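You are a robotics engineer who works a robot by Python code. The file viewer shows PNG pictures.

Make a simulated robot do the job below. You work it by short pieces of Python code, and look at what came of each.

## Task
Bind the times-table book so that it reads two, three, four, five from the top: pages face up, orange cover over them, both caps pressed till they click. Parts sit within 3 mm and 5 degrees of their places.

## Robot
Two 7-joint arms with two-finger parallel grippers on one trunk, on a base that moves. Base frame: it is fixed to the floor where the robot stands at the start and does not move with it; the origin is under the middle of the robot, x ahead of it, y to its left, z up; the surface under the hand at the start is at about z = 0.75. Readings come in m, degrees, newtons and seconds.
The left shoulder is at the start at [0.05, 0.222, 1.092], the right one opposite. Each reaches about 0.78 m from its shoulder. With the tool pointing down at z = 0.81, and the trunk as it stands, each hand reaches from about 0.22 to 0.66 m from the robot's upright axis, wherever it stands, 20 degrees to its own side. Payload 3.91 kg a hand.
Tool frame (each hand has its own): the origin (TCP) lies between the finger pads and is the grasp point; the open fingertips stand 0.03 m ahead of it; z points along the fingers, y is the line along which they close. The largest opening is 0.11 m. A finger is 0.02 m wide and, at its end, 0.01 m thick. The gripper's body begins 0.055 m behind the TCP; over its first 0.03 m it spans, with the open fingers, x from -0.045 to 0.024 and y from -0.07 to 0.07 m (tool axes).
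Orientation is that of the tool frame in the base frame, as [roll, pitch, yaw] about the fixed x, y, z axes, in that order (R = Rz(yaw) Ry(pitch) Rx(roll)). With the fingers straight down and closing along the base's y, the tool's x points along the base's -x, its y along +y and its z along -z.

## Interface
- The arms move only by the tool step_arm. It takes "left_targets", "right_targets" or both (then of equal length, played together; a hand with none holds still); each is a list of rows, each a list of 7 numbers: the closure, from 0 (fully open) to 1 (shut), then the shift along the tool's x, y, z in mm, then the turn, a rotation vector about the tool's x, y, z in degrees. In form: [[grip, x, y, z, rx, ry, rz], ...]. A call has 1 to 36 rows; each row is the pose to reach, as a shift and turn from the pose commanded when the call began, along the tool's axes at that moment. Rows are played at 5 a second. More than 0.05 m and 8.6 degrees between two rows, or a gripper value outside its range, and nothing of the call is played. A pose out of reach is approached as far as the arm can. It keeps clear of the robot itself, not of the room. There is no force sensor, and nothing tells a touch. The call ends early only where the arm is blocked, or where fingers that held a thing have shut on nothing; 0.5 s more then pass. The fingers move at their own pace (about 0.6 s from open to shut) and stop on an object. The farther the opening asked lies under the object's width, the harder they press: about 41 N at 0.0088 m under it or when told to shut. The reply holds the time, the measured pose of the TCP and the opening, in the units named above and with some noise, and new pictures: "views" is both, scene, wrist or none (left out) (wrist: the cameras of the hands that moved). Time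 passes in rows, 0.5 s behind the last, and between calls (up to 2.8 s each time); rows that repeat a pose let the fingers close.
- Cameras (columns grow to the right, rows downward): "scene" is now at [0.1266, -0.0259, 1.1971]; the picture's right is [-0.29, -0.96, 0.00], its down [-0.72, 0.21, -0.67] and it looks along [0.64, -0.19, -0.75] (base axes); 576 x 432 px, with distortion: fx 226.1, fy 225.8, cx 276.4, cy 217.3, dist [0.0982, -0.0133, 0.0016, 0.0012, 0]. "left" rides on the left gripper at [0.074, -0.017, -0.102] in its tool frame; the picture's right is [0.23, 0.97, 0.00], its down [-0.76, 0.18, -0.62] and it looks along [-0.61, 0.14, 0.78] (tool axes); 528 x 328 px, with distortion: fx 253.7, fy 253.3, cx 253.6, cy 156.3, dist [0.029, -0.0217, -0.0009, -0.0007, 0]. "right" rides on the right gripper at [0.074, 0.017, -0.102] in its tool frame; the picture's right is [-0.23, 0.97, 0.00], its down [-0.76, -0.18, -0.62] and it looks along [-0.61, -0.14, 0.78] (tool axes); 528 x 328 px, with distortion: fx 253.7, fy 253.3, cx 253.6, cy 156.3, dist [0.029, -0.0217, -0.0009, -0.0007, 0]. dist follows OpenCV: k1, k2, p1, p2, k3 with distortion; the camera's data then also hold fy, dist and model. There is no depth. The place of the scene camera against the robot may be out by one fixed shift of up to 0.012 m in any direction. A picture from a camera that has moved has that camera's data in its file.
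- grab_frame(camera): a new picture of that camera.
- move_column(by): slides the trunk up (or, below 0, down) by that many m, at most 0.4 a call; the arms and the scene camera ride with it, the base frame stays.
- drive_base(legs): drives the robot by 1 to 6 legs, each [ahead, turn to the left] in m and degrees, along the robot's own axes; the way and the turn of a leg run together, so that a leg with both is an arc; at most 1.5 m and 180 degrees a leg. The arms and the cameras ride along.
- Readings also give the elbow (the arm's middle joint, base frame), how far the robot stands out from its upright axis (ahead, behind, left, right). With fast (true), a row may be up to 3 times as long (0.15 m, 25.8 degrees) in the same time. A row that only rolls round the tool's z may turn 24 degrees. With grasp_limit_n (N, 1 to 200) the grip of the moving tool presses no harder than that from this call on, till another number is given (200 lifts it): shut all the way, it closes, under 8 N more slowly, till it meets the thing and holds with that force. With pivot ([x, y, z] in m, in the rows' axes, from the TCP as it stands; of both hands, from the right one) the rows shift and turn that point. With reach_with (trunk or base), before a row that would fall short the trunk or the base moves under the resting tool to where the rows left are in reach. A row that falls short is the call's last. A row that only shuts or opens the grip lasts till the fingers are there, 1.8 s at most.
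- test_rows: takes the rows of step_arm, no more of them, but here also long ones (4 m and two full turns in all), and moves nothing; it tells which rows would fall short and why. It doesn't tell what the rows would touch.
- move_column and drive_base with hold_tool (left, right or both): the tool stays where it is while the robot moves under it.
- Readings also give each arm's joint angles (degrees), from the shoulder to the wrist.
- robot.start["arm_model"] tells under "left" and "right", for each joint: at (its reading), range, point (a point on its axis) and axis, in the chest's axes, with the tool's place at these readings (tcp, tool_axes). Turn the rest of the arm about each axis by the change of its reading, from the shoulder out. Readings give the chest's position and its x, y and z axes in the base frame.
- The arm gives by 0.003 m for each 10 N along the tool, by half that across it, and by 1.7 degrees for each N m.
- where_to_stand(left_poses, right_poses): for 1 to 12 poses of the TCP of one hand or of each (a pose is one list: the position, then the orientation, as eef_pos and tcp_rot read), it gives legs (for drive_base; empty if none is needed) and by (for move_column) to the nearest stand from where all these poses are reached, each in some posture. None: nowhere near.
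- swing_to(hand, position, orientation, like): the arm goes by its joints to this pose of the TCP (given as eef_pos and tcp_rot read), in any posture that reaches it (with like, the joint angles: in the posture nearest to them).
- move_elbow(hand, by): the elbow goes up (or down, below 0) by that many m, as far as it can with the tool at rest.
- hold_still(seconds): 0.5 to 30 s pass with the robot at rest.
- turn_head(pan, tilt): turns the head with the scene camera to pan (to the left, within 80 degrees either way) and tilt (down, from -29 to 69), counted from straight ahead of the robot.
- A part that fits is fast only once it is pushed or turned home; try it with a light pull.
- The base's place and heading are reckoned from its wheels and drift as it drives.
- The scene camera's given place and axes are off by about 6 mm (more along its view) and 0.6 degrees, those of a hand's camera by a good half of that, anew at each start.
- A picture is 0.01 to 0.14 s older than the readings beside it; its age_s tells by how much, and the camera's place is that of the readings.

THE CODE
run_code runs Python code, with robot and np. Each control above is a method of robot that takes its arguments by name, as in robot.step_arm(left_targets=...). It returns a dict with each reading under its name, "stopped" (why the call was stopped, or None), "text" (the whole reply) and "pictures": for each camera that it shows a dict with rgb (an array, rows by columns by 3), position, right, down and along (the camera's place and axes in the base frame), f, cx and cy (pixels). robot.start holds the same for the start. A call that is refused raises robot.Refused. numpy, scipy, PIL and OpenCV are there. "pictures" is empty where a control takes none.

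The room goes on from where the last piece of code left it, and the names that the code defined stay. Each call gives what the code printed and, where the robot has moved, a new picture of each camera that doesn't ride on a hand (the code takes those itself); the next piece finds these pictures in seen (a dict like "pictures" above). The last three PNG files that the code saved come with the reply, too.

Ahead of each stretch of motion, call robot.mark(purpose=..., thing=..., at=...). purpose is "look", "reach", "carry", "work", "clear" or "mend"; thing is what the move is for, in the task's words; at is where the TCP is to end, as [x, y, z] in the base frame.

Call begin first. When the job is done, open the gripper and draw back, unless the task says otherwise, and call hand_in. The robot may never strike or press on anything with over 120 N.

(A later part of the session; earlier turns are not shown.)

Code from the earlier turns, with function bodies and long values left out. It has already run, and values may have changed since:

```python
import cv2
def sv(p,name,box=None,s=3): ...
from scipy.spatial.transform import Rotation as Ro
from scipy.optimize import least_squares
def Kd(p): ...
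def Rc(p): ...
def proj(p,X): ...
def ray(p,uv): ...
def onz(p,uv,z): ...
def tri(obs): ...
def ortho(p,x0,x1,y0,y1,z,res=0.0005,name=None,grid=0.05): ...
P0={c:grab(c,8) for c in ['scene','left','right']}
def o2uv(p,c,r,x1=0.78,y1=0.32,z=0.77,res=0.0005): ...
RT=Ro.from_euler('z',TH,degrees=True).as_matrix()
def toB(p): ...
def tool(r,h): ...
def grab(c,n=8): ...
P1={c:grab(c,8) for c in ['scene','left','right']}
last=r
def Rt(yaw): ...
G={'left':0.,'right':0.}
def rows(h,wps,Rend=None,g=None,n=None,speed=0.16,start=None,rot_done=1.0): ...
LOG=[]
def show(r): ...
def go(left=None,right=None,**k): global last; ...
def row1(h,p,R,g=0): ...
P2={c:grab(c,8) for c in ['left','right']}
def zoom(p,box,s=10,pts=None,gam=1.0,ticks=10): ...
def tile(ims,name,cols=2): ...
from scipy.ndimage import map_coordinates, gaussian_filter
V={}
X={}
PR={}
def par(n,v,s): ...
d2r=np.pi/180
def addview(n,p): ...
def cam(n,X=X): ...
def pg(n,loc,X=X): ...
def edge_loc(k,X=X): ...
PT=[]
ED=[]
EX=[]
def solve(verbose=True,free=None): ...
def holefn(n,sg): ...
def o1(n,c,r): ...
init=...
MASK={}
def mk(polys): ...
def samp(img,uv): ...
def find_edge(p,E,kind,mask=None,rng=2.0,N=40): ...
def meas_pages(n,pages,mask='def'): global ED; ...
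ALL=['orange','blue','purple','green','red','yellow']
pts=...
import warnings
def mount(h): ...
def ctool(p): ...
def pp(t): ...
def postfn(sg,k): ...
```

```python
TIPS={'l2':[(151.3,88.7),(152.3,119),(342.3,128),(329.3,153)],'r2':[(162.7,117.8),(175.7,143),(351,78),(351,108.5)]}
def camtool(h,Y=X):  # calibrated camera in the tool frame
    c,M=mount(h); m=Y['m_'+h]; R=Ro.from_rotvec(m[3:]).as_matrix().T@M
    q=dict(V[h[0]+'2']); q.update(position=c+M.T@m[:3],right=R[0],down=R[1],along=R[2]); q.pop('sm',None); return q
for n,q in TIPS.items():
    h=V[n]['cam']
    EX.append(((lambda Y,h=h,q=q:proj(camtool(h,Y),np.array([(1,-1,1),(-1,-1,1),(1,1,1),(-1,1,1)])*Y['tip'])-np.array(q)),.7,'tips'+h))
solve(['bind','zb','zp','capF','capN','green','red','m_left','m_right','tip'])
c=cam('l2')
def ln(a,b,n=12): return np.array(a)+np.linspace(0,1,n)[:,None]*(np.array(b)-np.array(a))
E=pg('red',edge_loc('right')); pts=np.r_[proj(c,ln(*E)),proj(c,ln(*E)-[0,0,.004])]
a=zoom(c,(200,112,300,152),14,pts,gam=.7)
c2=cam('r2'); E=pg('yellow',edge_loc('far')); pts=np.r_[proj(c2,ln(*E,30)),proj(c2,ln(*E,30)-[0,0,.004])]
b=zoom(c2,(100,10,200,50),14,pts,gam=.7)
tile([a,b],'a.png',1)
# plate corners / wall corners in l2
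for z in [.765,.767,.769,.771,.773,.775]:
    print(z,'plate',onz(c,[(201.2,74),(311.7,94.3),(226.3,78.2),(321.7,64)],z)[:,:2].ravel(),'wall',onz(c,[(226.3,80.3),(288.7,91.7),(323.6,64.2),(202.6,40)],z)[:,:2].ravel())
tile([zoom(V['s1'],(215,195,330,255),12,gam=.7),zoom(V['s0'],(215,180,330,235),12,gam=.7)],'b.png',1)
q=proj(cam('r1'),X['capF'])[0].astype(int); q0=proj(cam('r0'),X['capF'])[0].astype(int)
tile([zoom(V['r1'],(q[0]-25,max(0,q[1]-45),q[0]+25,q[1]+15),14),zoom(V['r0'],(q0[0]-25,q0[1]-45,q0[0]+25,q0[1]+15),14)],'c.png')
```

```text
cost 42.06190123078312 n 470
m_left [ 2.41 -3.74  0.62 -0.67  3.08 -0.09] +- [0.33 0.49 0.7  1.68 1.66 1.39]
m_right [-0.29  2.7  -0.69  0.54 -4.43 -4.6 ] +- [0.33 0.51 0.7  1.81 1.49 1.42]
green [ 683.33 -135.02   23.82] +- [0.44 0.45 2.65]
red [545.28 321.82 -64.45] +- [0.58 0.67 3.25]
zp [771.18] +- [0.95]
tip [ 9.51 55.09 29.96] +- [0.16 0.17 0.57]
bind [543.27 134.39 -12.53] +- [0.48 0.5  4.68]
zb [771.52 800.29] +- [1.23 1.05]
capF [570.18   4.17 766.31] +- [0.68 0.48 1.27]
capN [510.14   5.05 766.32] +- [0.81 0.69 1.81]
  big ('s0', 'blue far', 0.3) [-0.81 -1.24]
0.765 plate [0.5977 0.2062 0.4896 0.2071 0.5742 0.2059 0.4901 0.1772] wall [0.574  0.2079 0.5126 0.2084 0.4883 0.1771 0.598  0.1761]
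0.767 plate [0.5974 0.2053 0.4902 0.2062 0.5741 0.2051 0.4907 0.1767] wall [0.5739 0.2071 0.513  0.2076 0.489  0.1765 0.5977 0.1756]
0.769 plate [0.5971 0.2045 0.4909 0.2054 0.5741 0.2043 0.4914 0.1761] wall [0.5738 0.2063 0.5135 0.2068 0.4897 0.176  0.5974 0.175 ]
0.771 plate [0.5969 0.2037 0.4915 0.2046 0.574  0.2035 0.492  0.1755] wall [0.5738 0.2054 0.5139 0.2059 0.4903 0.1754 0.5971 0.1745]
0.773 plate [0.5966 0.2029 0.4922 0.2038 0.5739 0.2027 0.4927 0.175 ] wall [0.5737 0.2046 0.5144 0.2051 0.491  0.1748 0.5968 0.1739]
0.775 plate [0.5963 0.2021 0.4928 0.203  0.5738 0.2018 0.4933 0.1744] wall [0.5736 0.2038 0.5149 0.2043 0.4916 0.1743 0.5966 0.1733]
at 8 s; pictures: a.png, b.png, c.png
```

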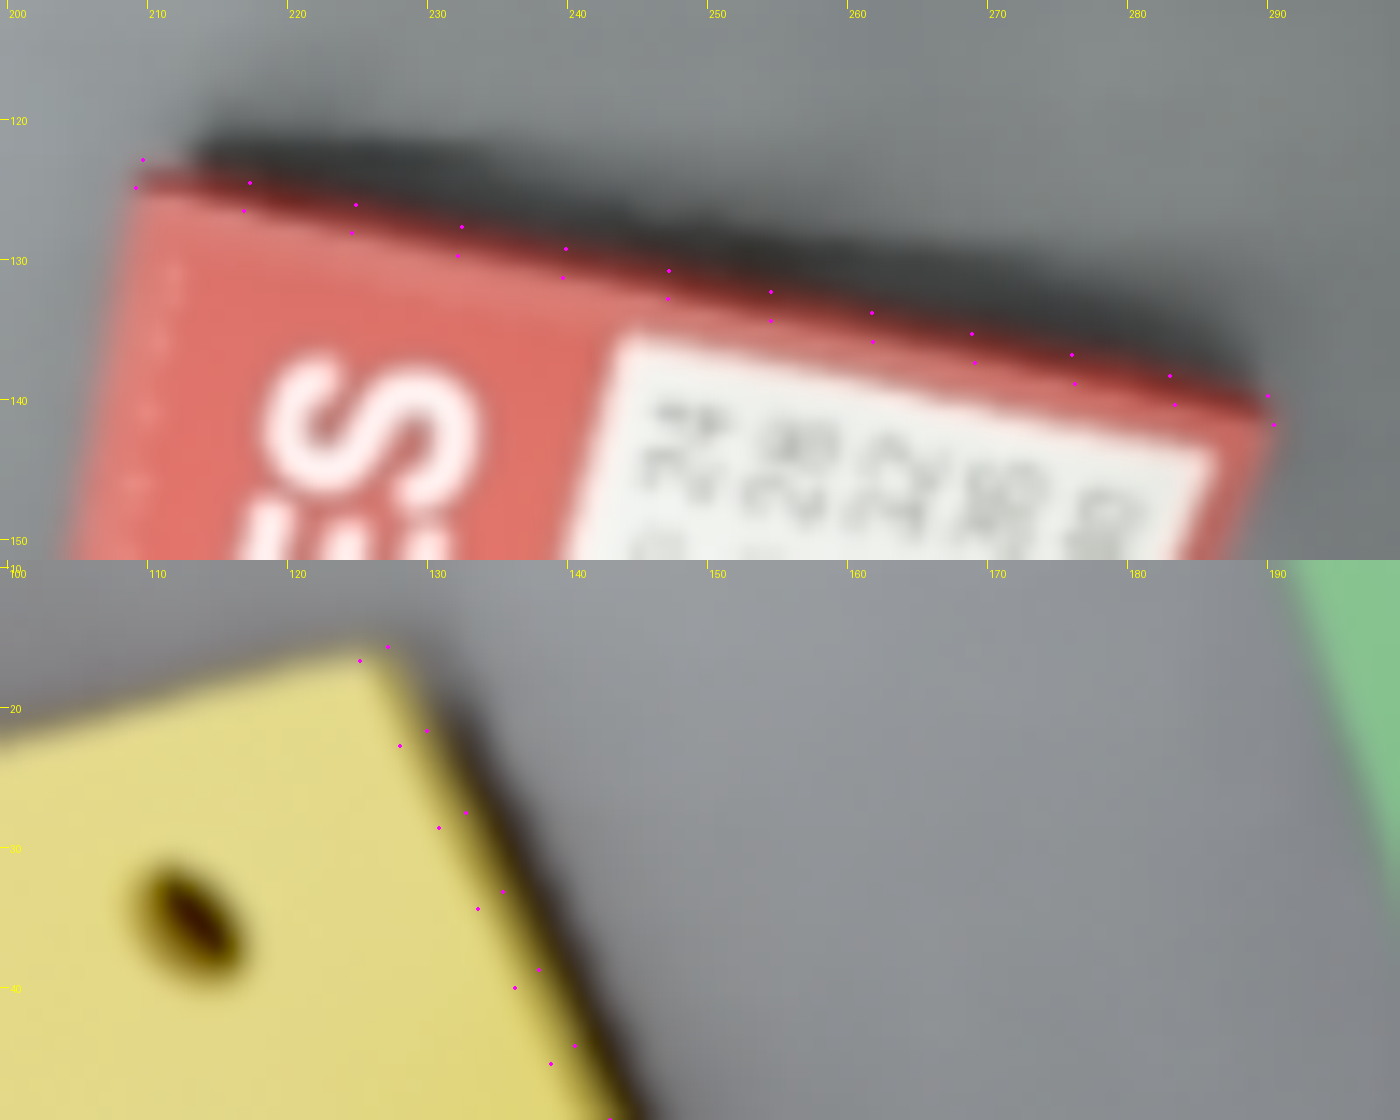

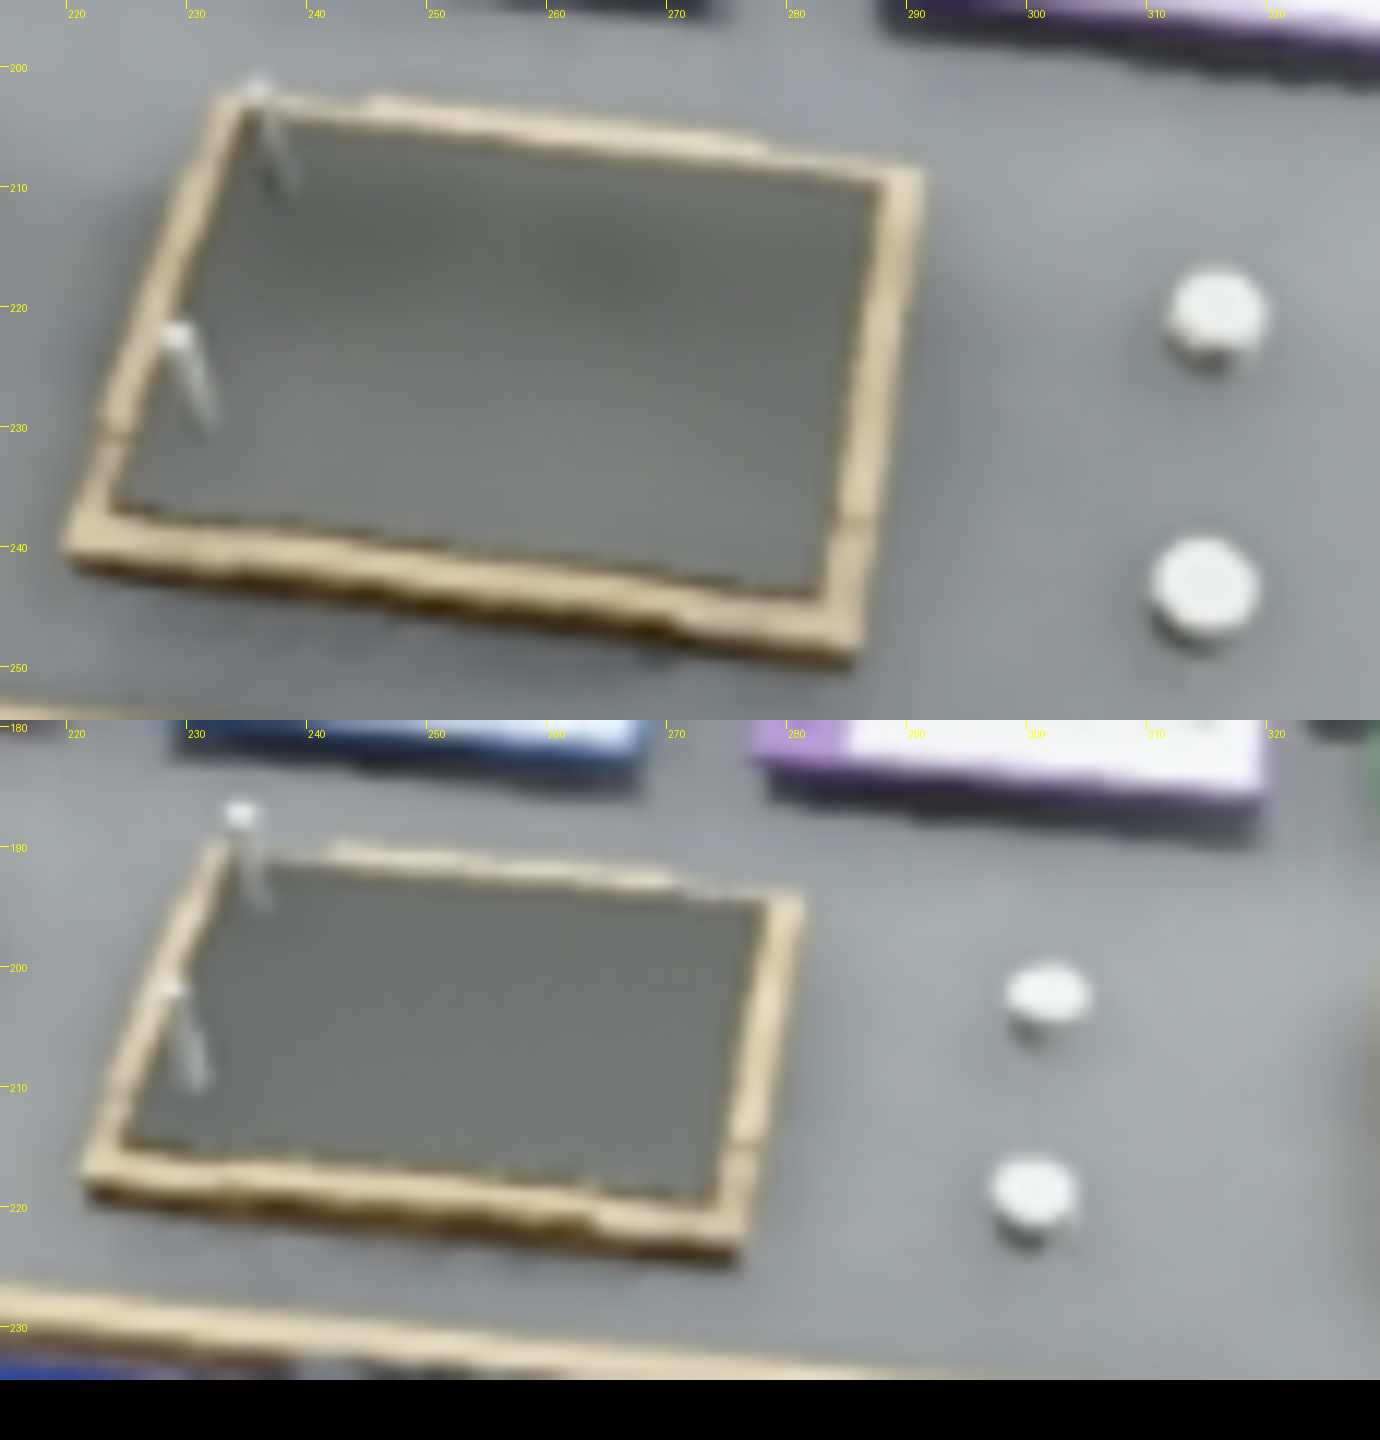

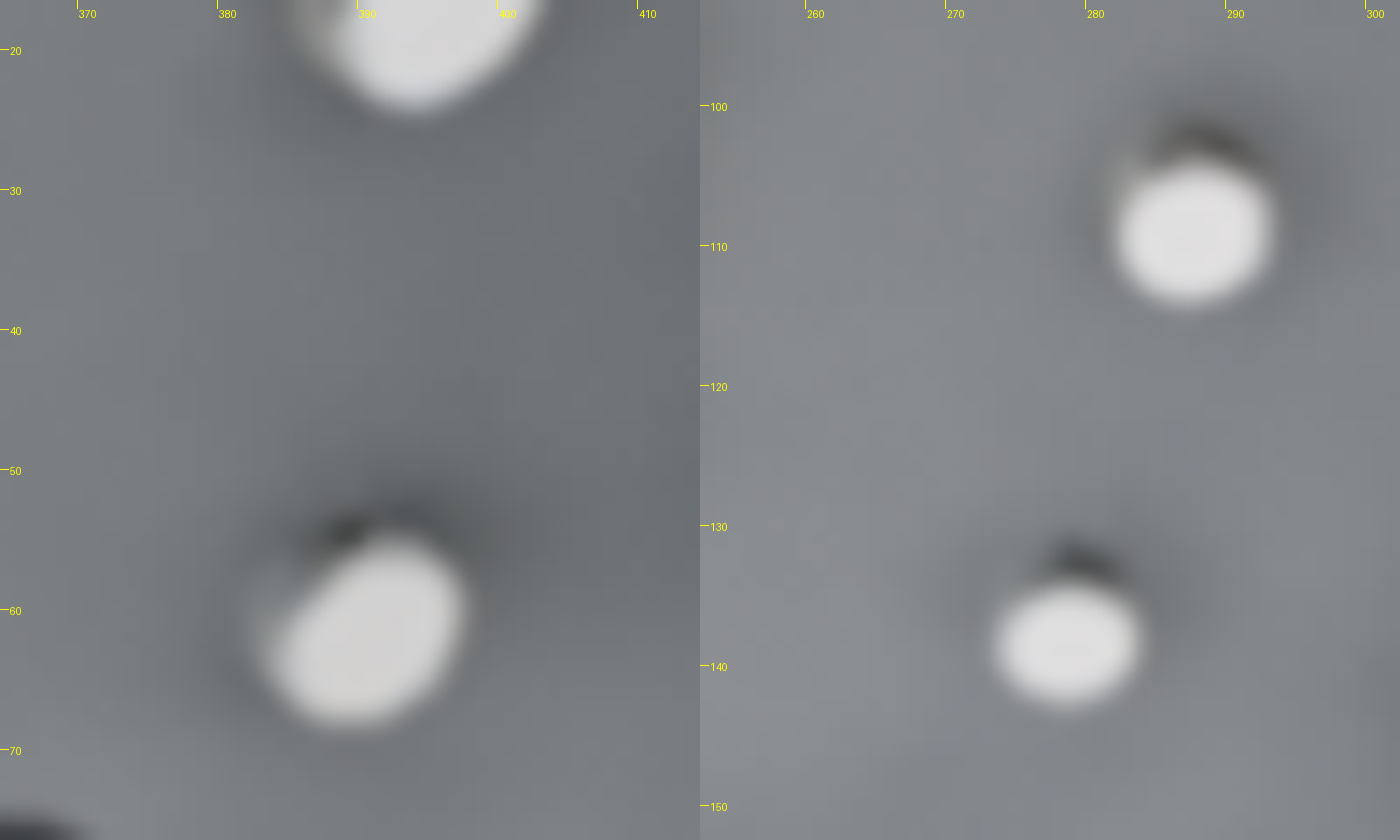

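```python
def now(h): return ctool(grab(h,1))
def R_(h,wps,Rend=None,**k): return rows(h,wps,Rend,start=now(h),**k)
def gw(w): return 1-w/0.11
def grasp_pose(h,g,z=.795):
    p=pg(g,[0,.008])[0]; p[2]=z
    return p,Rt((90 if h=='right' else -90)+X[g][2]/d2r)
pr,Rr=grasp_pose('right','green'); pl,Rl=grasp_pose('left','red',.86)
robot.mark(purpose="reach",thing="five-times page",at=toB(pr))
r=go(left=R_('left',[pl+[0,.03,0]],Rl,n=9,g=gw(.104)),right=R_('right',[pr+[0,0,.025],pr],Rr,n=9,g=gw(.104)))
for h in ['left','right']: addview(h[0]+'3',grab(h)); pp(ctool(V[h[0]+'3']))
print(pr,pl)
def outline(c,g):
    return np.concatenate([proj(c,ln(*pg(g,edge_loc(k)))) for k in ['near','far','left','right','pfar','pleft']]+[proj(c,holefn(g,s)(X)) for s in(1,-1)])
zoom(V['r3'],(0,0,528,230),3,outline(cam('r3'),'green')).save('a.png')
zoom(V['l3'],(0,0,528,230),3,np.r_[outline(cam('l3'),'red'),outline(cam('l3'),'orange')]).save('b.png')
```

```text
left [0.547  0.3617 0.8579] yaw -94.00 z [ 0.0001  0.0017 -1.    ] w 0.1039 [101.4, 66.7, -112.1, 109.6, -89.8, 77.6, -51.7]
right [ 0.6809 -0.1285  0.795 ] yaw 91.30 z [-0.0017 -0.0035 -1.    ] w 0.1041 [76.8, 27.7, -88.2, 68.0, -99.4, 81.9, -50.9]
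t 9.7 stopped None chest [0.146, -0.0107, 1.0915] [0.1458, -0.0064, -24.0]
[0.5482 0.3606 0.8598] yaw -93.99 [ 0.0027  0.0017 -1.    ]
[ 0.6815 -0.1275  0.796 ] yaw 91.37 [-0.0022 -0.0038 -1.    ]
[ 0.6831 -0.127   0.795 ] [0.5458 0.3298 0.86  ]
at 10 s; pictures: scene, a.png, b.png
```

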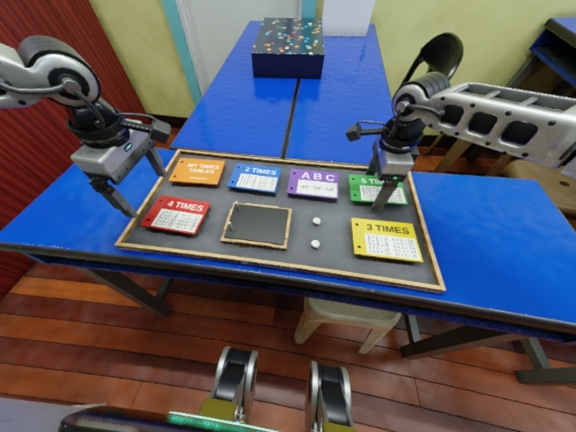

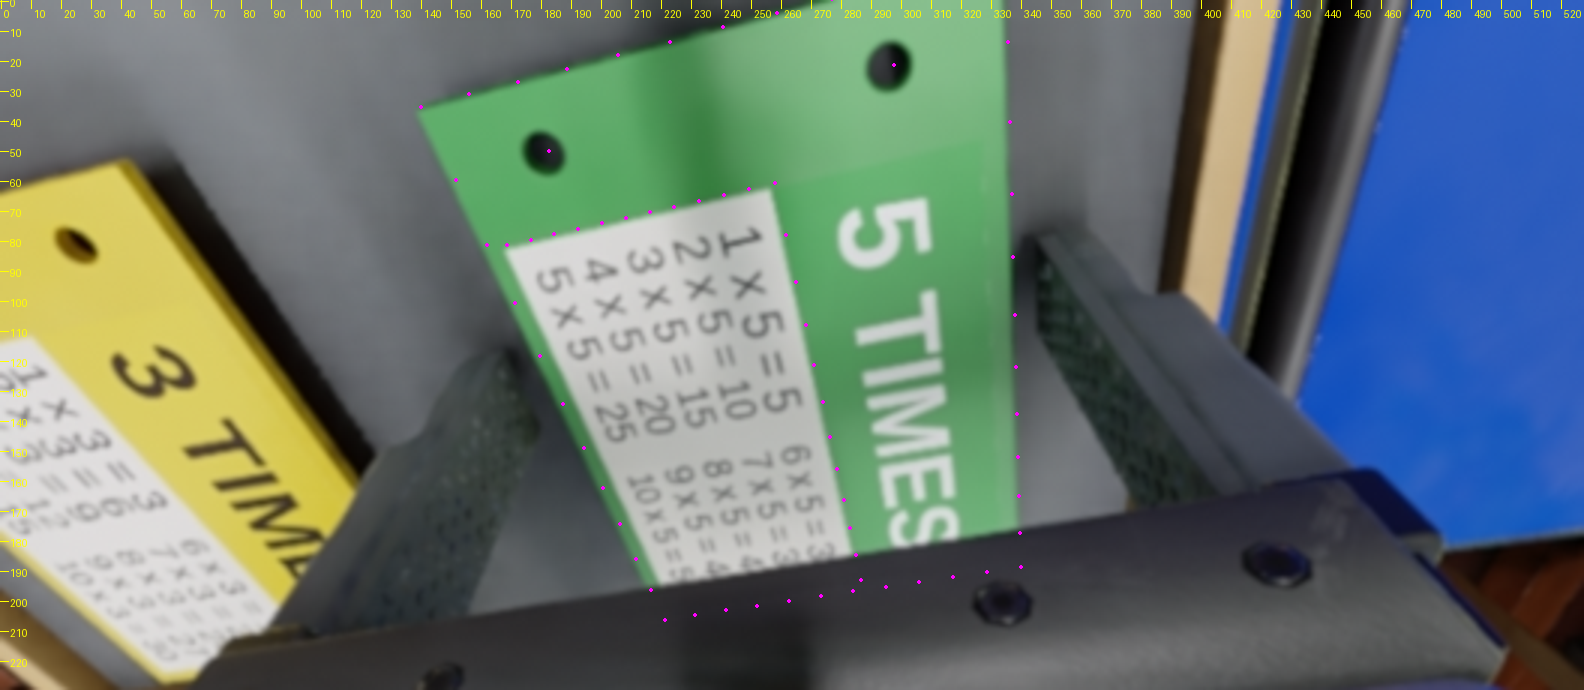

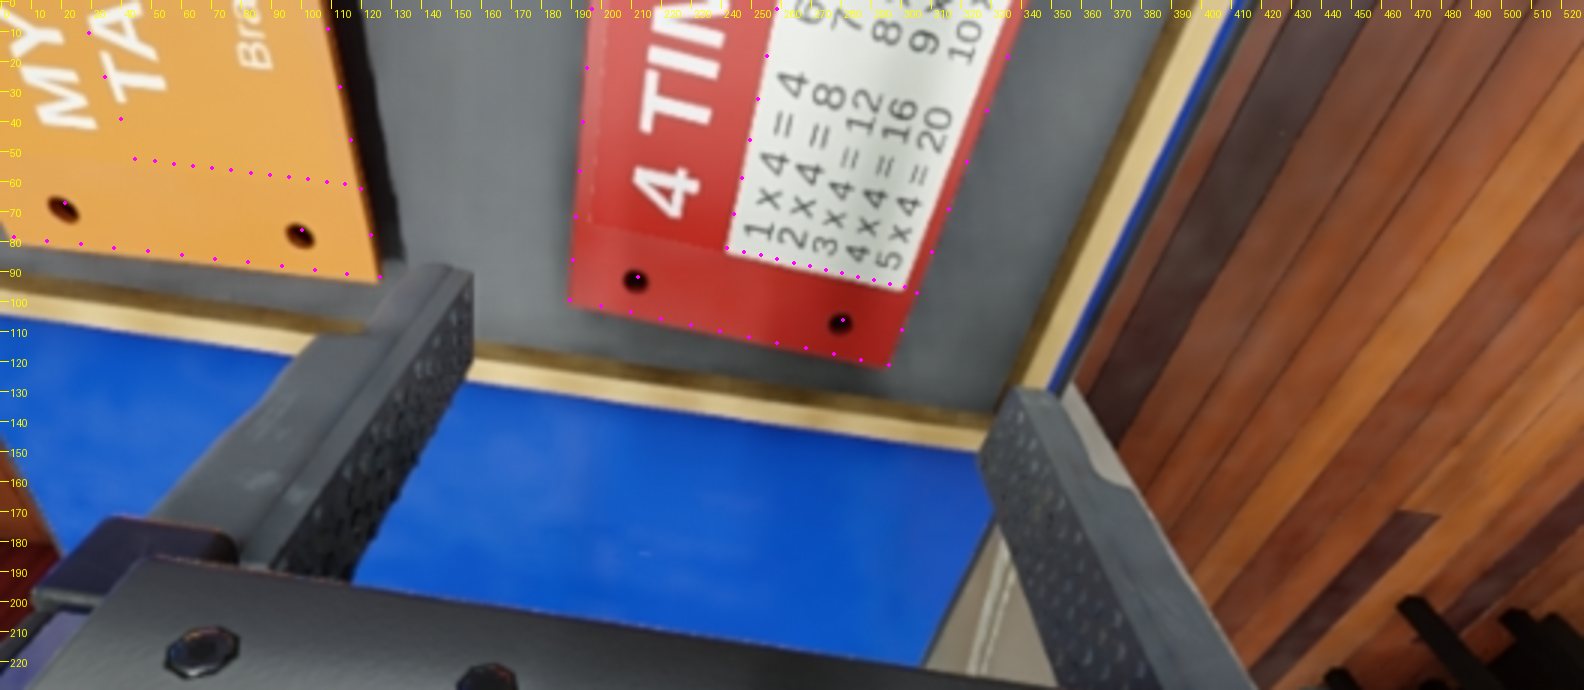

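```python
def hole_c(p,C,nrm=np.array([0,0,1.]),r0=.0036):
    # sub-pixel centre of a hole's top rim: circle fit in the page plane
    e1=np.cross(nrm,[0,1,0]); e1/=np.linalg.norm(e1); e2=np.cross(nrm,e1); C=np.array(C,float).ravel()
    if 'sm' not in p: p['sm']=gaussian_filter(p['rgbf'],(.6,.6,0))
    a=np.linspace(0,2*np.pi,36,endpoint=False); rr=np.linspace(.0015,.0062,48); D=np.cos(a)[:,None]*e1+np.sin(a)[:,None]*e2
    for it in range(4):
        Q=C+D[:,None]*rr[None,:,None]; I=samp(p['sm'],proj(p,Q.reshape(-1,3)).reshape(36,48,2)).sum(-1)
        g=gaussian_filter(np.gradient(I,axis=1),(0,2)); rad=rr[g.argmax(1)]
        A=np.c_[np.cos(a),np.sin(a),np.ones(36)]; w=np.ones(36)
        for k in range(5):
            s=np.linalg.lstsq(A*w[:,None],rad*w,rcond=None)[0]; w=1/np.sqrt(1+((A@s-rad)/.0002)**2)
        C=C+s[0]*e1+s[1]*e2
    return proj(p,C)[0],s[2],np.std(A@s-rad)
def meas_holes(n,lst):
    c=cam(n)
    for g,sg in lst:
        uv,r,e=hole_c(c,holefn(g,sg)(X)); print(n,g,sg,uv,'r %.2f e %.2f'%(r*1e3,e*1e3))
        PT.append((n,holefn(g,sg),uv,.3,g+' hole'))
meas_holes('r3',[('green',1),('green',-1),('yellow',1)]); meas_holes('l3',[('red',1),('red',-1),('orange',1),('orange',-1)])
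for n in V: PR['v_'+n]=(np.zeros(6),np.array([.0007]*3+[.1*d2r]*3))
solve(False)
meas_pages('r3',['green','yellow']); meas_pages('l3',['red','orange'])
solve()
for n,rr in [('l2',LOG[0]),('l3',LOG[1]),('r2',LOG[0]),('r3',LOG[1])]:
    h=V[n]['cam']; ct=camtool(h); c=cam(n); R=Rc(c).T@Rc(ct); print(n,'vision / camera data / reading'); pp((c['position']-R@ct['position'],R)); pp(ctool(V[n])); pp(tool(rr,h))
print('now'); pp(now('left')); pp(now('right'))
```

```text
r3 green 1 [295.7229  21.9641] r 3.35 e 0.05
r3 green -1 [180.8501  50.8134] r 3.29 e 0.05
r3 yellow 1 [24.84   81.5907] r 3.21 e 0.06
l3 red 1 [211.4104  93.3524] r 3.14 e 0.15
l3 red -1 [279.8072 107.557 ] r 3.01 e 0.21
l3 orange 1 [20.6232 69.561 ] r 3.21 e 0.13
l3 orange -1 [99.6347 78.4871] r 3.16 e 0.11
cost 47.595174536229194 n 526
m_scene [ 6.48  0.05  0.62  2.34 -4.63  1.6 ] +- [1.62 1.37 1.03 2.28 2.69 1.71]
m_left [ 2.51 -3.79  0.39 -1.12  2.38  0.98] +- [0.32 0.5  0.71 1.88 1.61 1.41]
m_right [-0.29  2.57 -0.95 -0.4  -4.41 -3.75] +- [0.33 0.51 0.7  1.84 1.6  1.45]
drift [-2.14  0.35 -5.57] +- [0.82 1.07 1.48]
v_s0 [ 0.06 -0.15 -0.06 -0.32 -0.11  0.2 ] +- [0.65 0.64 0.61 1.41 1.43 1.4 ]
v_l0 [ 0.42  0.56  0.35 -1.62  1.93  0.02] +- [0.63 0.61 0.58 1.41 1.4  1.32]
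v_r0 [-0.59 -0.42 -0.29  0.82 -1.16 -0.11] +- [0.62 0.61 0.57 1.4  1.3  1.33]
v_s1 [-0.01  0.15  0.07  0.38 -0.02 -0.16] +- [0.65 0.64 0.61 1.41 1.43 1.39]
v_l1 [ 0.   -0.37 -0.13  0.96 -0.83  0.49] +- [0.56 0.54 0.49 1.38 1.26 1.18]
v_r1 [ 0.48 -0.   -0.06 -0.4   0.28 -0.08] +- [0.53 0.59 0.6  1.39 1.24 1.17]
v_l2 [-0.28  0.3  -0.6  -0.2  -0.75 -1.6 ] +- [0.47 0.48 0.45 1.42 1.37 1.31]
v_r2 [-0.32  0.01  0.04  0.45  0.42 -0.92] +- [0.49 0.47 0.47 1.51 1.37 1.25]
orange [690.38 322.52  41.06] +- [0.65 0.63 3.32]
blue [686.67 169.06 -45.9 ] +- [0.49 0.49 3.02]
purple [684.76  16.99 -27.69] +- [0.46 0.48 4.3 ]
green [ 683.11 -134.95   24.03] +- [0.48 0.5  2.13]
red [545.59 321.87 -66.32] +- [0.53 0.63 2.4 ]
yellow [ 540.48 -134.15    6.97] +- [0.44 0.5  2.59]
zp [771.71] +- [0.92]
dim [44.7  62.71] +- [0.11 0.26]
hole [27.94 52.23] +- [0.08 0.27]
panel [-41.21   6.56 -59.    39.08] +- [0.11 0.06 5.   0.26]
tip [ 9.53 55.15 29.98] +- [0.16 0.17 0.57]
bind [543.36 134.32 -13.28] +- [0.52 0.52 4.68]
zb [771.95 800.69] +- [1.21 1.05]
capF [570.15   4.32 766.68] +- [0.7  0.52 1.26]
capN [510.05   5.15 766.87] +- [0.83 0.71 1.8 ]
v_l3 [ 0.09 -0.74 -0.1   0.9  -0.    0.91] +- [0.54 0.46 0.51 1.61 1.49 1.33]
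v_r3 [ 0.34 -0.41 -0.09  0.06  0.13  0.74] +- [0.47 0.45 0.46 1.49 1.33 1.27]
  big ('s0', 'blue far', 0.3) [-0.8  -1.23]
l2 vision / camera data / reading
[0.5542 0.1885 0.9003] yaw -92.87 [ 0.0025 -0.0005 -1.    ]
[0.5538 0.1886 0.8996] yaw -92.92 [ 0.0009 -0.001  -1.    ]
[0.5538 0.1891 0.9004] yaw -92.80 [ 0.0017 -0.0001 -1.    ]
l3 vision / camera data / reading
[0.5482 0.3599 0.8593] yaw -94.03 [ 0.0023  0.0007 -1.    ]
[0.5482 0.3606 0.8598] yaw -93.99 [ 0.0027  0.0017 -1.    ]
[0.547  0.3617 0.8579] yaw -94.00 [ 0.0001  0.0017 -1.    ]
r2 vision / camera data / reading
[ 0.6761 -0.1268  0.8895] yaw 91.25 [ 0.002   0.0041 -1.    ]
[ 0.6764 -0.1269  0.8896] yaw 91.20 [ 0.0021  0.0036 -1.    ]
[ 0.6768 -0.1279  0.8894] yaw 91.40 [-0.0001  0.0052 -1.    ]
r3 vision / camera data / reading
[ 0.6819 -0.1272  0.7958] yaw 91.34 [-0.0017 -0.0039 -1.    ]
[ 0.6815 -0.1275  0.796 ] yaw 91.37 [-0.0022 -0.0038 -1.    ]
[ 0.6809 -0.1285  0.795 ] yaw 91.30 [-0.0017 -0.0035 -1.    ]
now
[0.5482 0.3606 0.8598] yaw -93.99 [ 0.0027  0.0017 -1.    ]
[ 0.6815 -0.1275  0.796 ] yaw 91.37 [-0.0022 -0.0038 -1.    ]
at 10 s; pictures: none, as the robot has not moved
```

```python
def drow(h,d=(0,0,0),rot=(0,0,0),g=None,R0=None):
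    if R0 is None: R0=now(h)[1]
    return [float(G[h] if g is None else g)]+[float(x) for x in R0.T@np.array(d,float)*1000]+[float(x) for x in R0.T@np.array(rot,float)]
robot.mark(purpose="reach",thing="five-times page",at=toB(pr))
r=go(right=[drow('right',(.0012,0,-.0005),g=gw(.096)),drow('right',(.0012,0,-.0005),g=gw(.078))],grasp_limit_n=20)
def fmask(h,w):
    c=camtool(h); m=np.zeros((328,528),np.uint8)
    for s in (1,-1):
        pts=[(x,s*y,z) for x in(-.011,.011) for y,z in [(w/2,.03),(w/2+.011,.03),(w/2+.022,-.005),(w/2,-.055),(w/2+.022,-.055)]]
        cv2.fillConvexPoly(m,cv2.convexHull(proj(c,pts).round().astype(np.int32)),1)
    cv2.fillPoly(m,[np.array([(0,181),(528,248),(528,328),(0,328)] if h=='left' else [(0,224),(528,147),(528,328),(0,328)])],1)
    return cv2.dilate(m,np.ones((7,7),np.uint8))
def inhand(p,g,w=.09,tilt_sd=.6,name=None,holes=True):
    h=p['cam']; c=camtool(h); c['rgb']=p['rgb']; c['rgbf']=p['rgbf']; s=1 if h=='right' else -1
    R0=Rt(90*s).T; x0=np.array([-s*.008,0,.024,0,0,0]); x=x0.copy(); mask=fmask(h,w)
    def T(x,loc): loc=np.atleast_2d(loc); return np.c_[loc,np.zeros(len(loc))]@(R0@Ro.from_rotvec(x[3:]).as_matrix()).T+x[:3]
    HL=np.array([[X['hole'][0],X['hole'][1]],[-X['hole'][0],X['hole'][1]]])
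    for it in range(4):
        ed=[];hs=[];pts=[]
        for k in ['near','far','left']+([] if g=='orange' else ['pfar','pleft','pnear']):
            if it==0 and holes: continue
            m=find_edge(c,T(x,edge_loc(k)),k,mask,rng=2.5,N=70)
            if m is not None: ed.append((k,m[0])); pts+=list(m[1])
        if holes:
            for l in HL: hs.append(hole_c(c,T(x,l))); pts.append(hs[-1][0])
        def f(x):
            o=[(x-x0)/np.array([.005,.002,.002,tilt_sd*d2r,tilt_sd*d2r,1*d2r])]
            for k,nm in ed:
                E=(T(x,edge_loc(k))-c['position'])@Rc(c).T; l=np.cross(*E); l/=np.hypot(l[0],l[1]); o.append(nm@l*c['f']/.25)
            for l,q in zip(HL,hs): o.append((proj(c,T(x,l))[0]-q[0])/.2)
            return np.concatenate(o)
        so=least_squares(f,x,x_scale=1e-3,loss='soft_l1',f_scale=2); x=so.x
    print('in hand',np.round(x[:3]*1e3,2),np.round(x[3:]/d2r,2),'edges',[e[0] for e in ed],'res',np.round(so.fun[6:]*.25,1),'r',[round(q[1]*1e3,2) for q in hs])
    if name: zoom(c,(60,0,440,230),4,pts).save(name)
    return x[:3],R0@Ro.from_rotvec(x[3:]).as_matrix()
p=grab('right'); pp(ctool(p)); IH=inhand(p,'green',name='a.png')
```

```text
left [0.5469 0.3617 0.858 ] yaw -94.00 z [-0.0015  0.0036 -1.    ] w 0.1039 [101.4, 66.7, -112.1, 109.6, -89.8, 77.7, -51.6]
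right [ 0.6836 -0.1277  0.7951] yaw 91.30 z [-0.0017 -0.0035 -1.    ] w 0.0891 [76.8, 27.4, -88.2, 67.6, -99.4, 81.8, -51.1]
t 10.8 stopped None chest [0.146, -0.0107, 1.0915] [0.1458, -0.0064, -24.0]
[ 0.6828 -0.1277  0.7959] yaw 91.37 [-0.0013 -0.0051 -1.    ]
in hand [-7.76 -0.4  24.35] [0.19 0.17 0.04] edges ['near', 'far', 'left', 'pfar', 'pleft', 'pnear'] res [ 0.1 -0.1  0.2 -0.2  0.  -0.1  0.1  0.1  0.3  0.4  0.   0.   0.1  0.1 -0.1  0.3] r [np.float64(3.34), np.float64(3.28)]
at 11 s; pictures: scene, a.png
```

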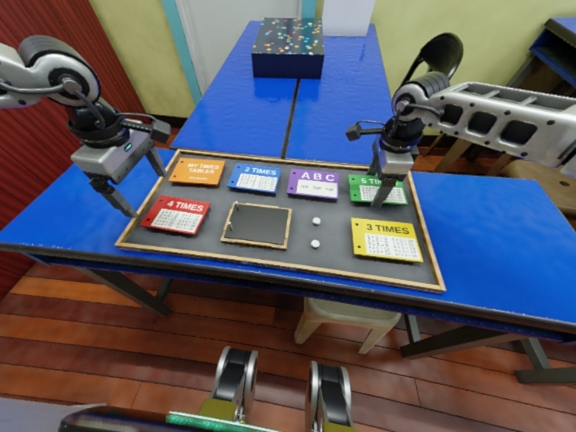

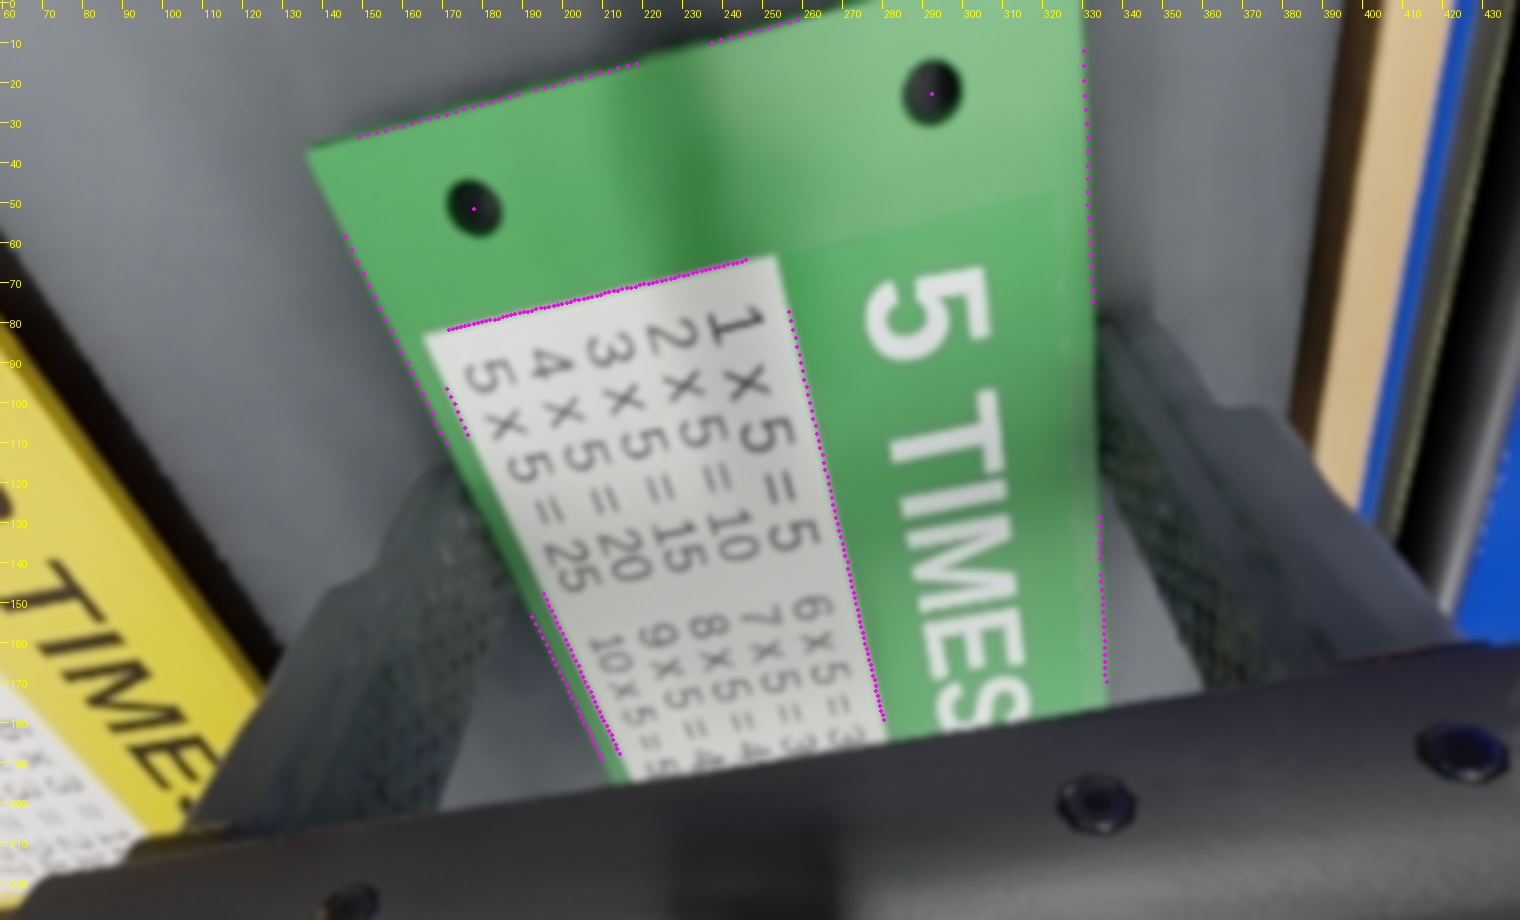

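```python
def place_pose(IH,ztop):
    Rp=Ro.from_euler('z',X['bind'][2]).as_matrix(); R=Rp@IH[1].T
    return np.r_[X['bind'][:2],ztop]-R@IH[0],R
pt,Rg=place_pose(IH,.811); p0,_=now('right'); pp((pt,Rg))
robot.mark(purpose="carry",thing="five-times page",at=toB(pt))
d=pt-p0
w=[p0+[0,0,.015],np.r_[(p0+.2*d)[:2],.842],np.r_[(p0+.6*d)[:2],.85],np.r_[(p0+.97*d)[:2],.845],pt]
r=go(right=R_('right',w,Rg,n=14))
p=grab('right'); addview('r4',p); pp(ctool(p)); IH=inhand(p,'green',holes=False)
c=cam('r4')
def circ(C,r,n=24): a=np.linspace(0,2*np.pi,n,endpoint=False); return np.ravel(C)+np.c_[r*np.cos(a),r*np.sin(a),0*a]
pts=np.concatenate([proj(c,circ(postfn(s,1)(X),.0026)) for s in(1,-1)]+[outline(c,'blue'),outline(c,'purple')])
zoom(c,(0,0,528,230),3,pts).save('a.png'); zoom(c,(160,0,310,75),10,pts).save('b.png')
```

```text
[0.5438 0.1422 0.8353] yaw 89.20 [ 0.0029 -0.0034 -1.    ]
left [0.547  0.3616 0.858 ] yaw -94.00 z [-0.0015  0.0036 -1.    ] w 0.1039 [101.2, 66.6, -112.2, 109.5, -89.9, 77.4, -51.6]
right [0.5438 0.1412 0.8323] yaw 89.30 z [ 0.0017 -0.     -1.    ] w 0.0891 [79.2, -3.4, -90.4, 77.6, -100.7, 87.9, -8.5]
t 14.0 stopped None chest [0.1471, -0.0118, 1.0935] [0.1458, -0.0064, -24.0]
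[0.543  0.1422 0.8341] yaw 89.15 [ 0.001  -0.0006 -1.    ]
in hand [-7.85 -0.4  24.15] [ 0.41  0.02 -0.04] edges ['near', 'far', 'pfar', 'pleft', 'pnear'] res [-0.  -0.  -0.1  0.1  0.1 -0.   0.1 -0.1  0.   0. ] r []
at 14 s; pictures: scene, a.png, b.png
```

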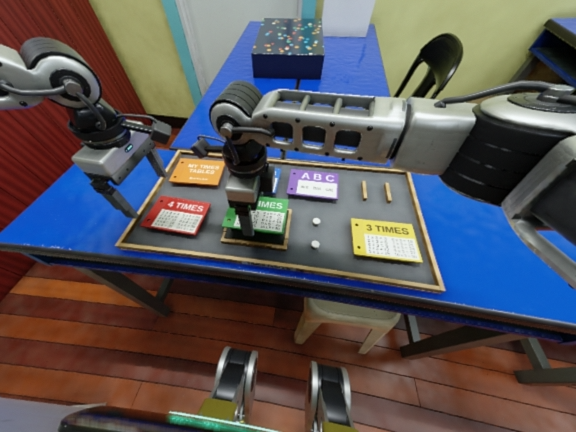

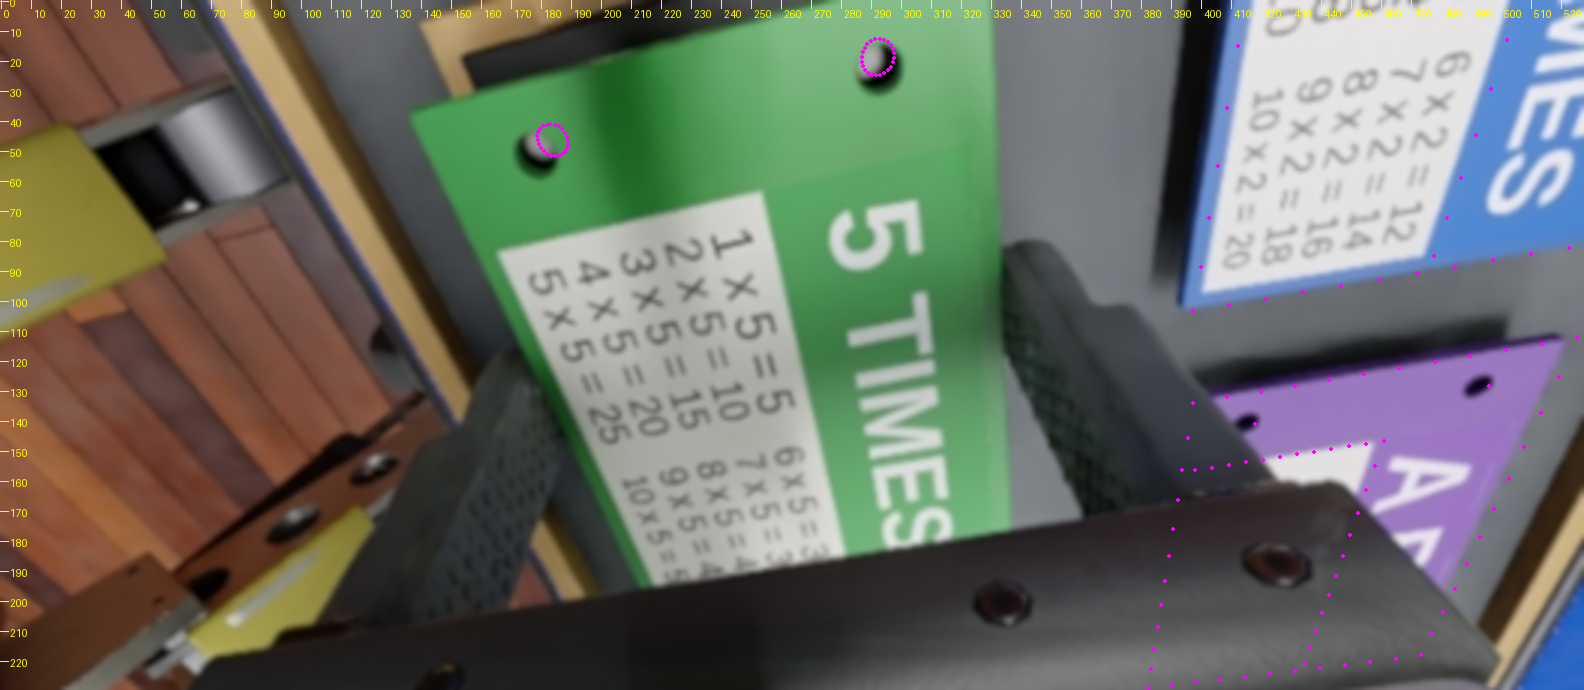

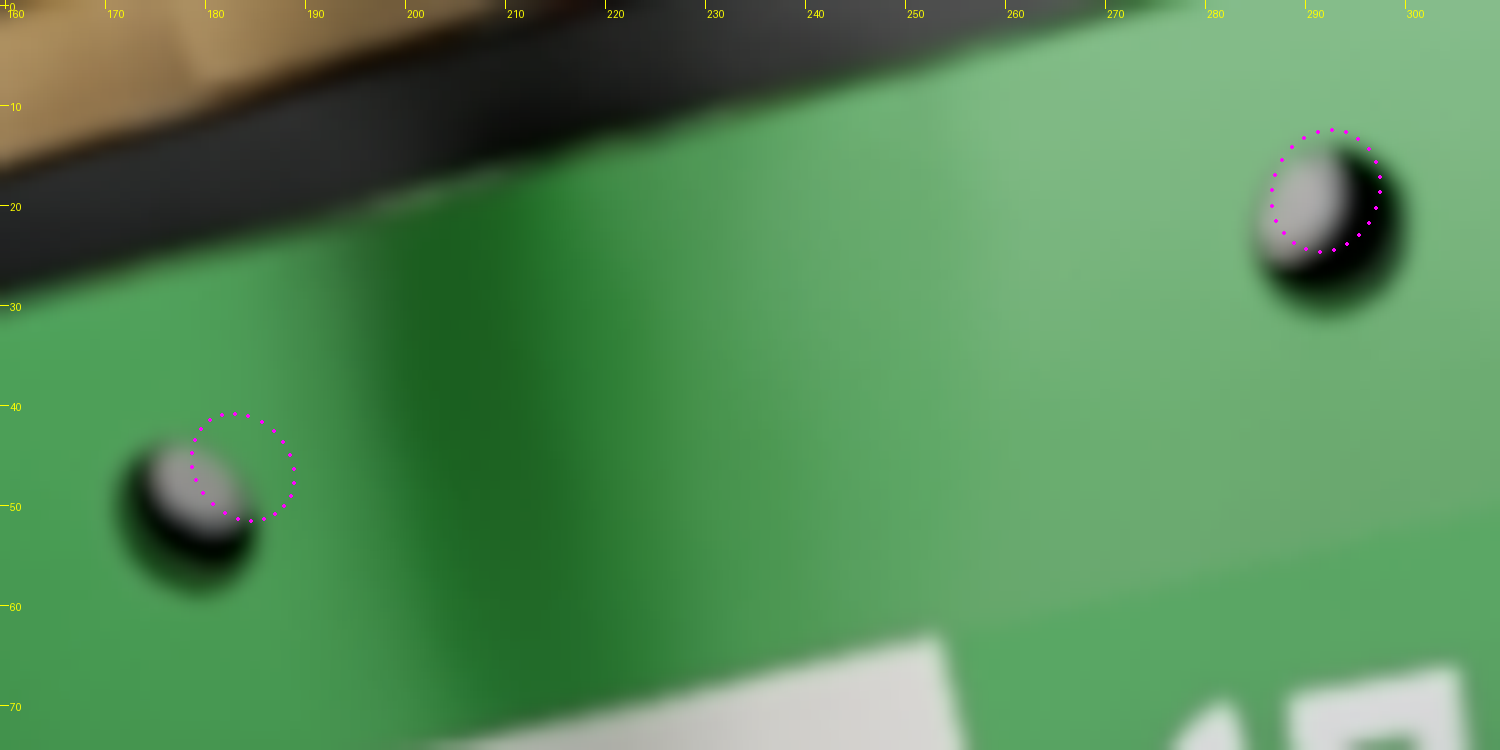

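```python
for n in V: PR['v_'+n]=(np.zeros(6),np.array([.001]*3+[.12*d2r]*3))
def addview(n,p): V[n]=p; par('v_'+n,[0]*6,[.001]*3+[.12*d2r]*3)
def vtool(n):
    h=V[n]['cam']; ct=camtool(h); c=cam(n); R=Rc(c).T@Rc(ct); return c['position']-R@ct['position'],R
PT.append(('r4',postfn(1,1),np.array([288.8,19.5]),.5,'post')); PT.append(('r4',postfn(-1,1),np.array([179.4,47.8]),.5,'post'))
solve(False,['v_r4'])
meas_holes('r4',[('purple',1)])
solve(False,['v_r4'])
pts=meas_pages('r4',['blue','purple'],fmask('right',.089))
solve(['bind','zb','zp','v_r4','m_right','m_left','panel'])
def err(n,IH):
    t,R=vtool(n); pp((t,R)); out=[]
    for s in (1,-1):
        hl=t+R@(IH[0]+IH[1]@[s*X['hole'][0],X['hole'][1],-.004]); e=postfn(s,1)(X)[0]-hl; print('post - hole bottom',s,np.round(e*1e3,2)); out.append(e)
    return np.mean(out,0),(out[0][1]-out[1][1])/.056/d2r
print(err('r4',IH))
c=cam('r4'); zoom(c,(0,0,528,230),3,np.concatenate([proj(c,circ(postfn(s,1)(X),.0026)) for s in(1,-1)]+[outline(c,'blue'),outline(c,'purple'),outline(c,'bind')[:36]])).save('a.png')
```

```text
r4 purple 1 [492.2444 128.2724] r 2.87 e 0.20
cost 49.108804616685646 n 548
m_left [ 2.51 -3.64  0.55 -0.16  2.44  1.22] +- [0.35 0.52 0.73 2.07 1.81 1.6 ]
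m_right [-0.41  2.46 -0.83 -1.02 -3.42 -3.76] +- [0.33 0.51 0.73 1.84 1.66 1.58]
zp [771.6] +- [0.99]
panel [-41.22   6.57 -58.94  38.87] +- [0.12 0.06 0.24 0.17]
bind [543.1  134.39 -11.99] +- [0.54 0.51 3.91]
zb [772.34 801.21] +- [1.22 1.04]
v_r4 [ 1.36 -0.27 -0.   -0.18  1.81  0.58] +- [0.54 0.62 0.56 1.85 1.68 1.66]
  big ('s0', 'blue far', 0.3) [-0.77 -1.21]
[0.5446 0.142  0.834 ] yaw 89.19 [ 0.0027 -0.0012 -1.    ]
post - hole bottom 1 [-1.23  0.31 -4.99]
post - hole bottom -1 [-1.23  0.16 -4.85]
(array([-0.0012,  0.0002, -0.0049]), np.float64(0.15951836029387592))
at 14 s; pictures: a.png
```

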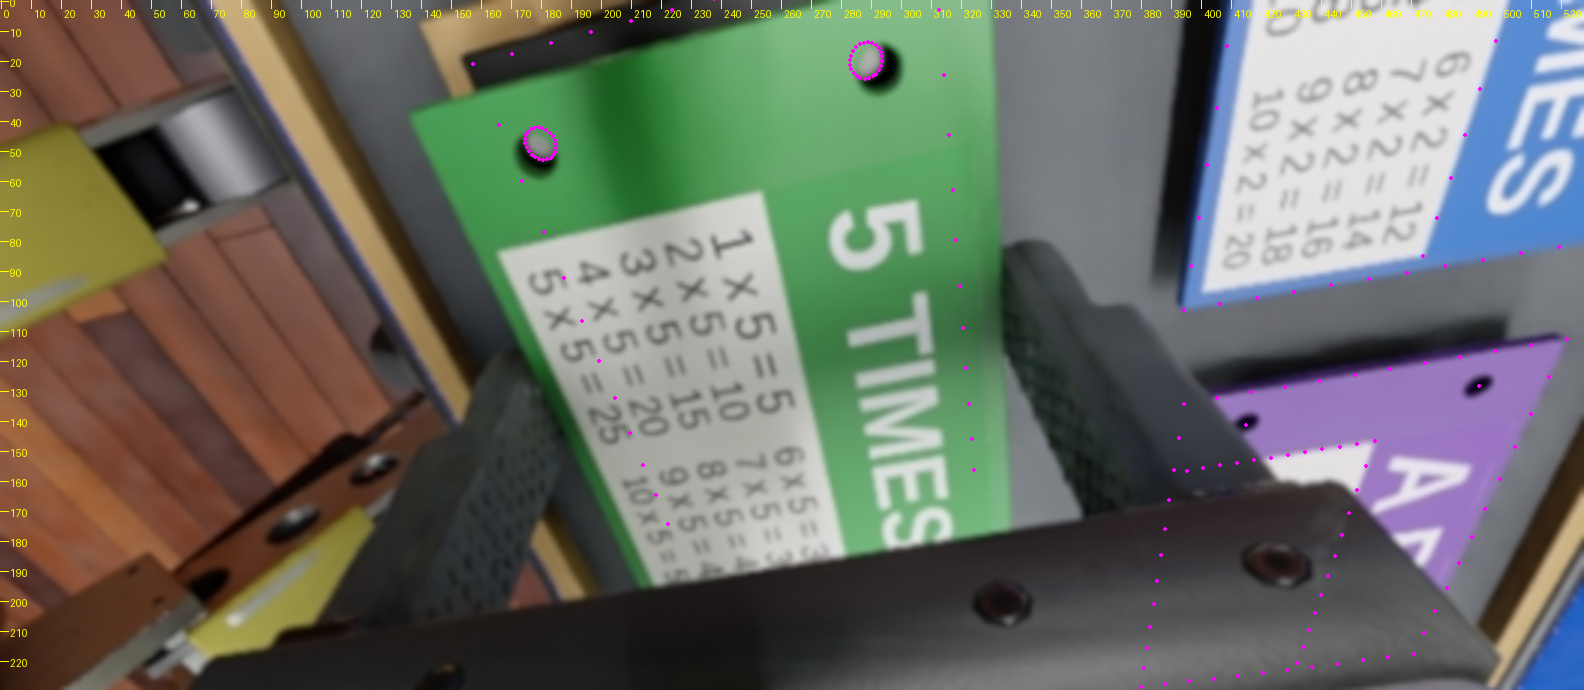

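```python
robot.mark(purpose="carry",thing="five-times page",at=toB([.5434,.1422,.803]))
r=go(right=[drow('right',(-.0012,.0002,-.0035))])
p=grab('right'); addview('r5',p); pp(ctool(p)); IH=inhand(p,'green',holes=False)
X['v_r5']=X['v_r4'].copy()
meas_holes('r5',[('purple',1)]); meas_pages('r5',['blue','purple'],fmask('right',.089)); solve(['v_r5'],['v_r5'])
print(err('r5',IH))
c=cam('r5'); zoom(c,(160,0,310,75),10,np.concatenate([proj(c,circ(postfn(s,1)(X),.0026)) for s in(1,-1)])).save('b.png')
```

```text
left [0.5469 0.3617 0.858 ] yaw -94.00 z [-0.0015  0.0036 -1.    ] w 0.1039 [101.2, 66.7, -112.2, 109.5, -89.9, 77.4, -51.6]
right [0.5434 0.141  0.831 ] yaw 89.30 z [-0.  0. -1.] w 0.0891 [78.8, -3.3, -90.7, 77.7, -100.9, 87.7, -8.4]
t 14.5 stopped None chest [0.1471, -0.0118, 1.0935] [0.1458, -0.0064, -24.0]
[0.544  0.1416 0.8307] yaw 89.37 [-0.0005 -0.0016 -1.    ]
in hand [-7.26 -0.23 23.26] [ 0.38 -0.77 -0.  ] edges ['near', 'left', 'pfar', 'pleft', 'pnear'] res [ 0.   0.1 -0.5 -0.1  0.2  0.1  0.5  0.2  0.1  0.1] r []
r5 purple 1 [497.4627 130.0077] r 2.92 e 0.19
cost 40.69619369533645 n 432
v_r5 [-0.34  0.33  0.02 -0.39 -0.36  0.84] +- [0.71 0.46 0.73 1.96 1.83 1.77]
  big ('s0', 'blue far', 0.3) [-0.77 -1.21]
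[0.5435 0.1414 0.8309] yaw 89.32 [-0.0004 -0.0021 -1.    ]
post - hole bottom 1 [-0.14  0.26 -3.09]
post - hole bottom -1 [-0.15  0.26 -2.36]
(array([-0.0001,  0.0003, -0.0027]), np.float64(-0.001171125079308693))
at 15 s; pictures: scene, b.png
```

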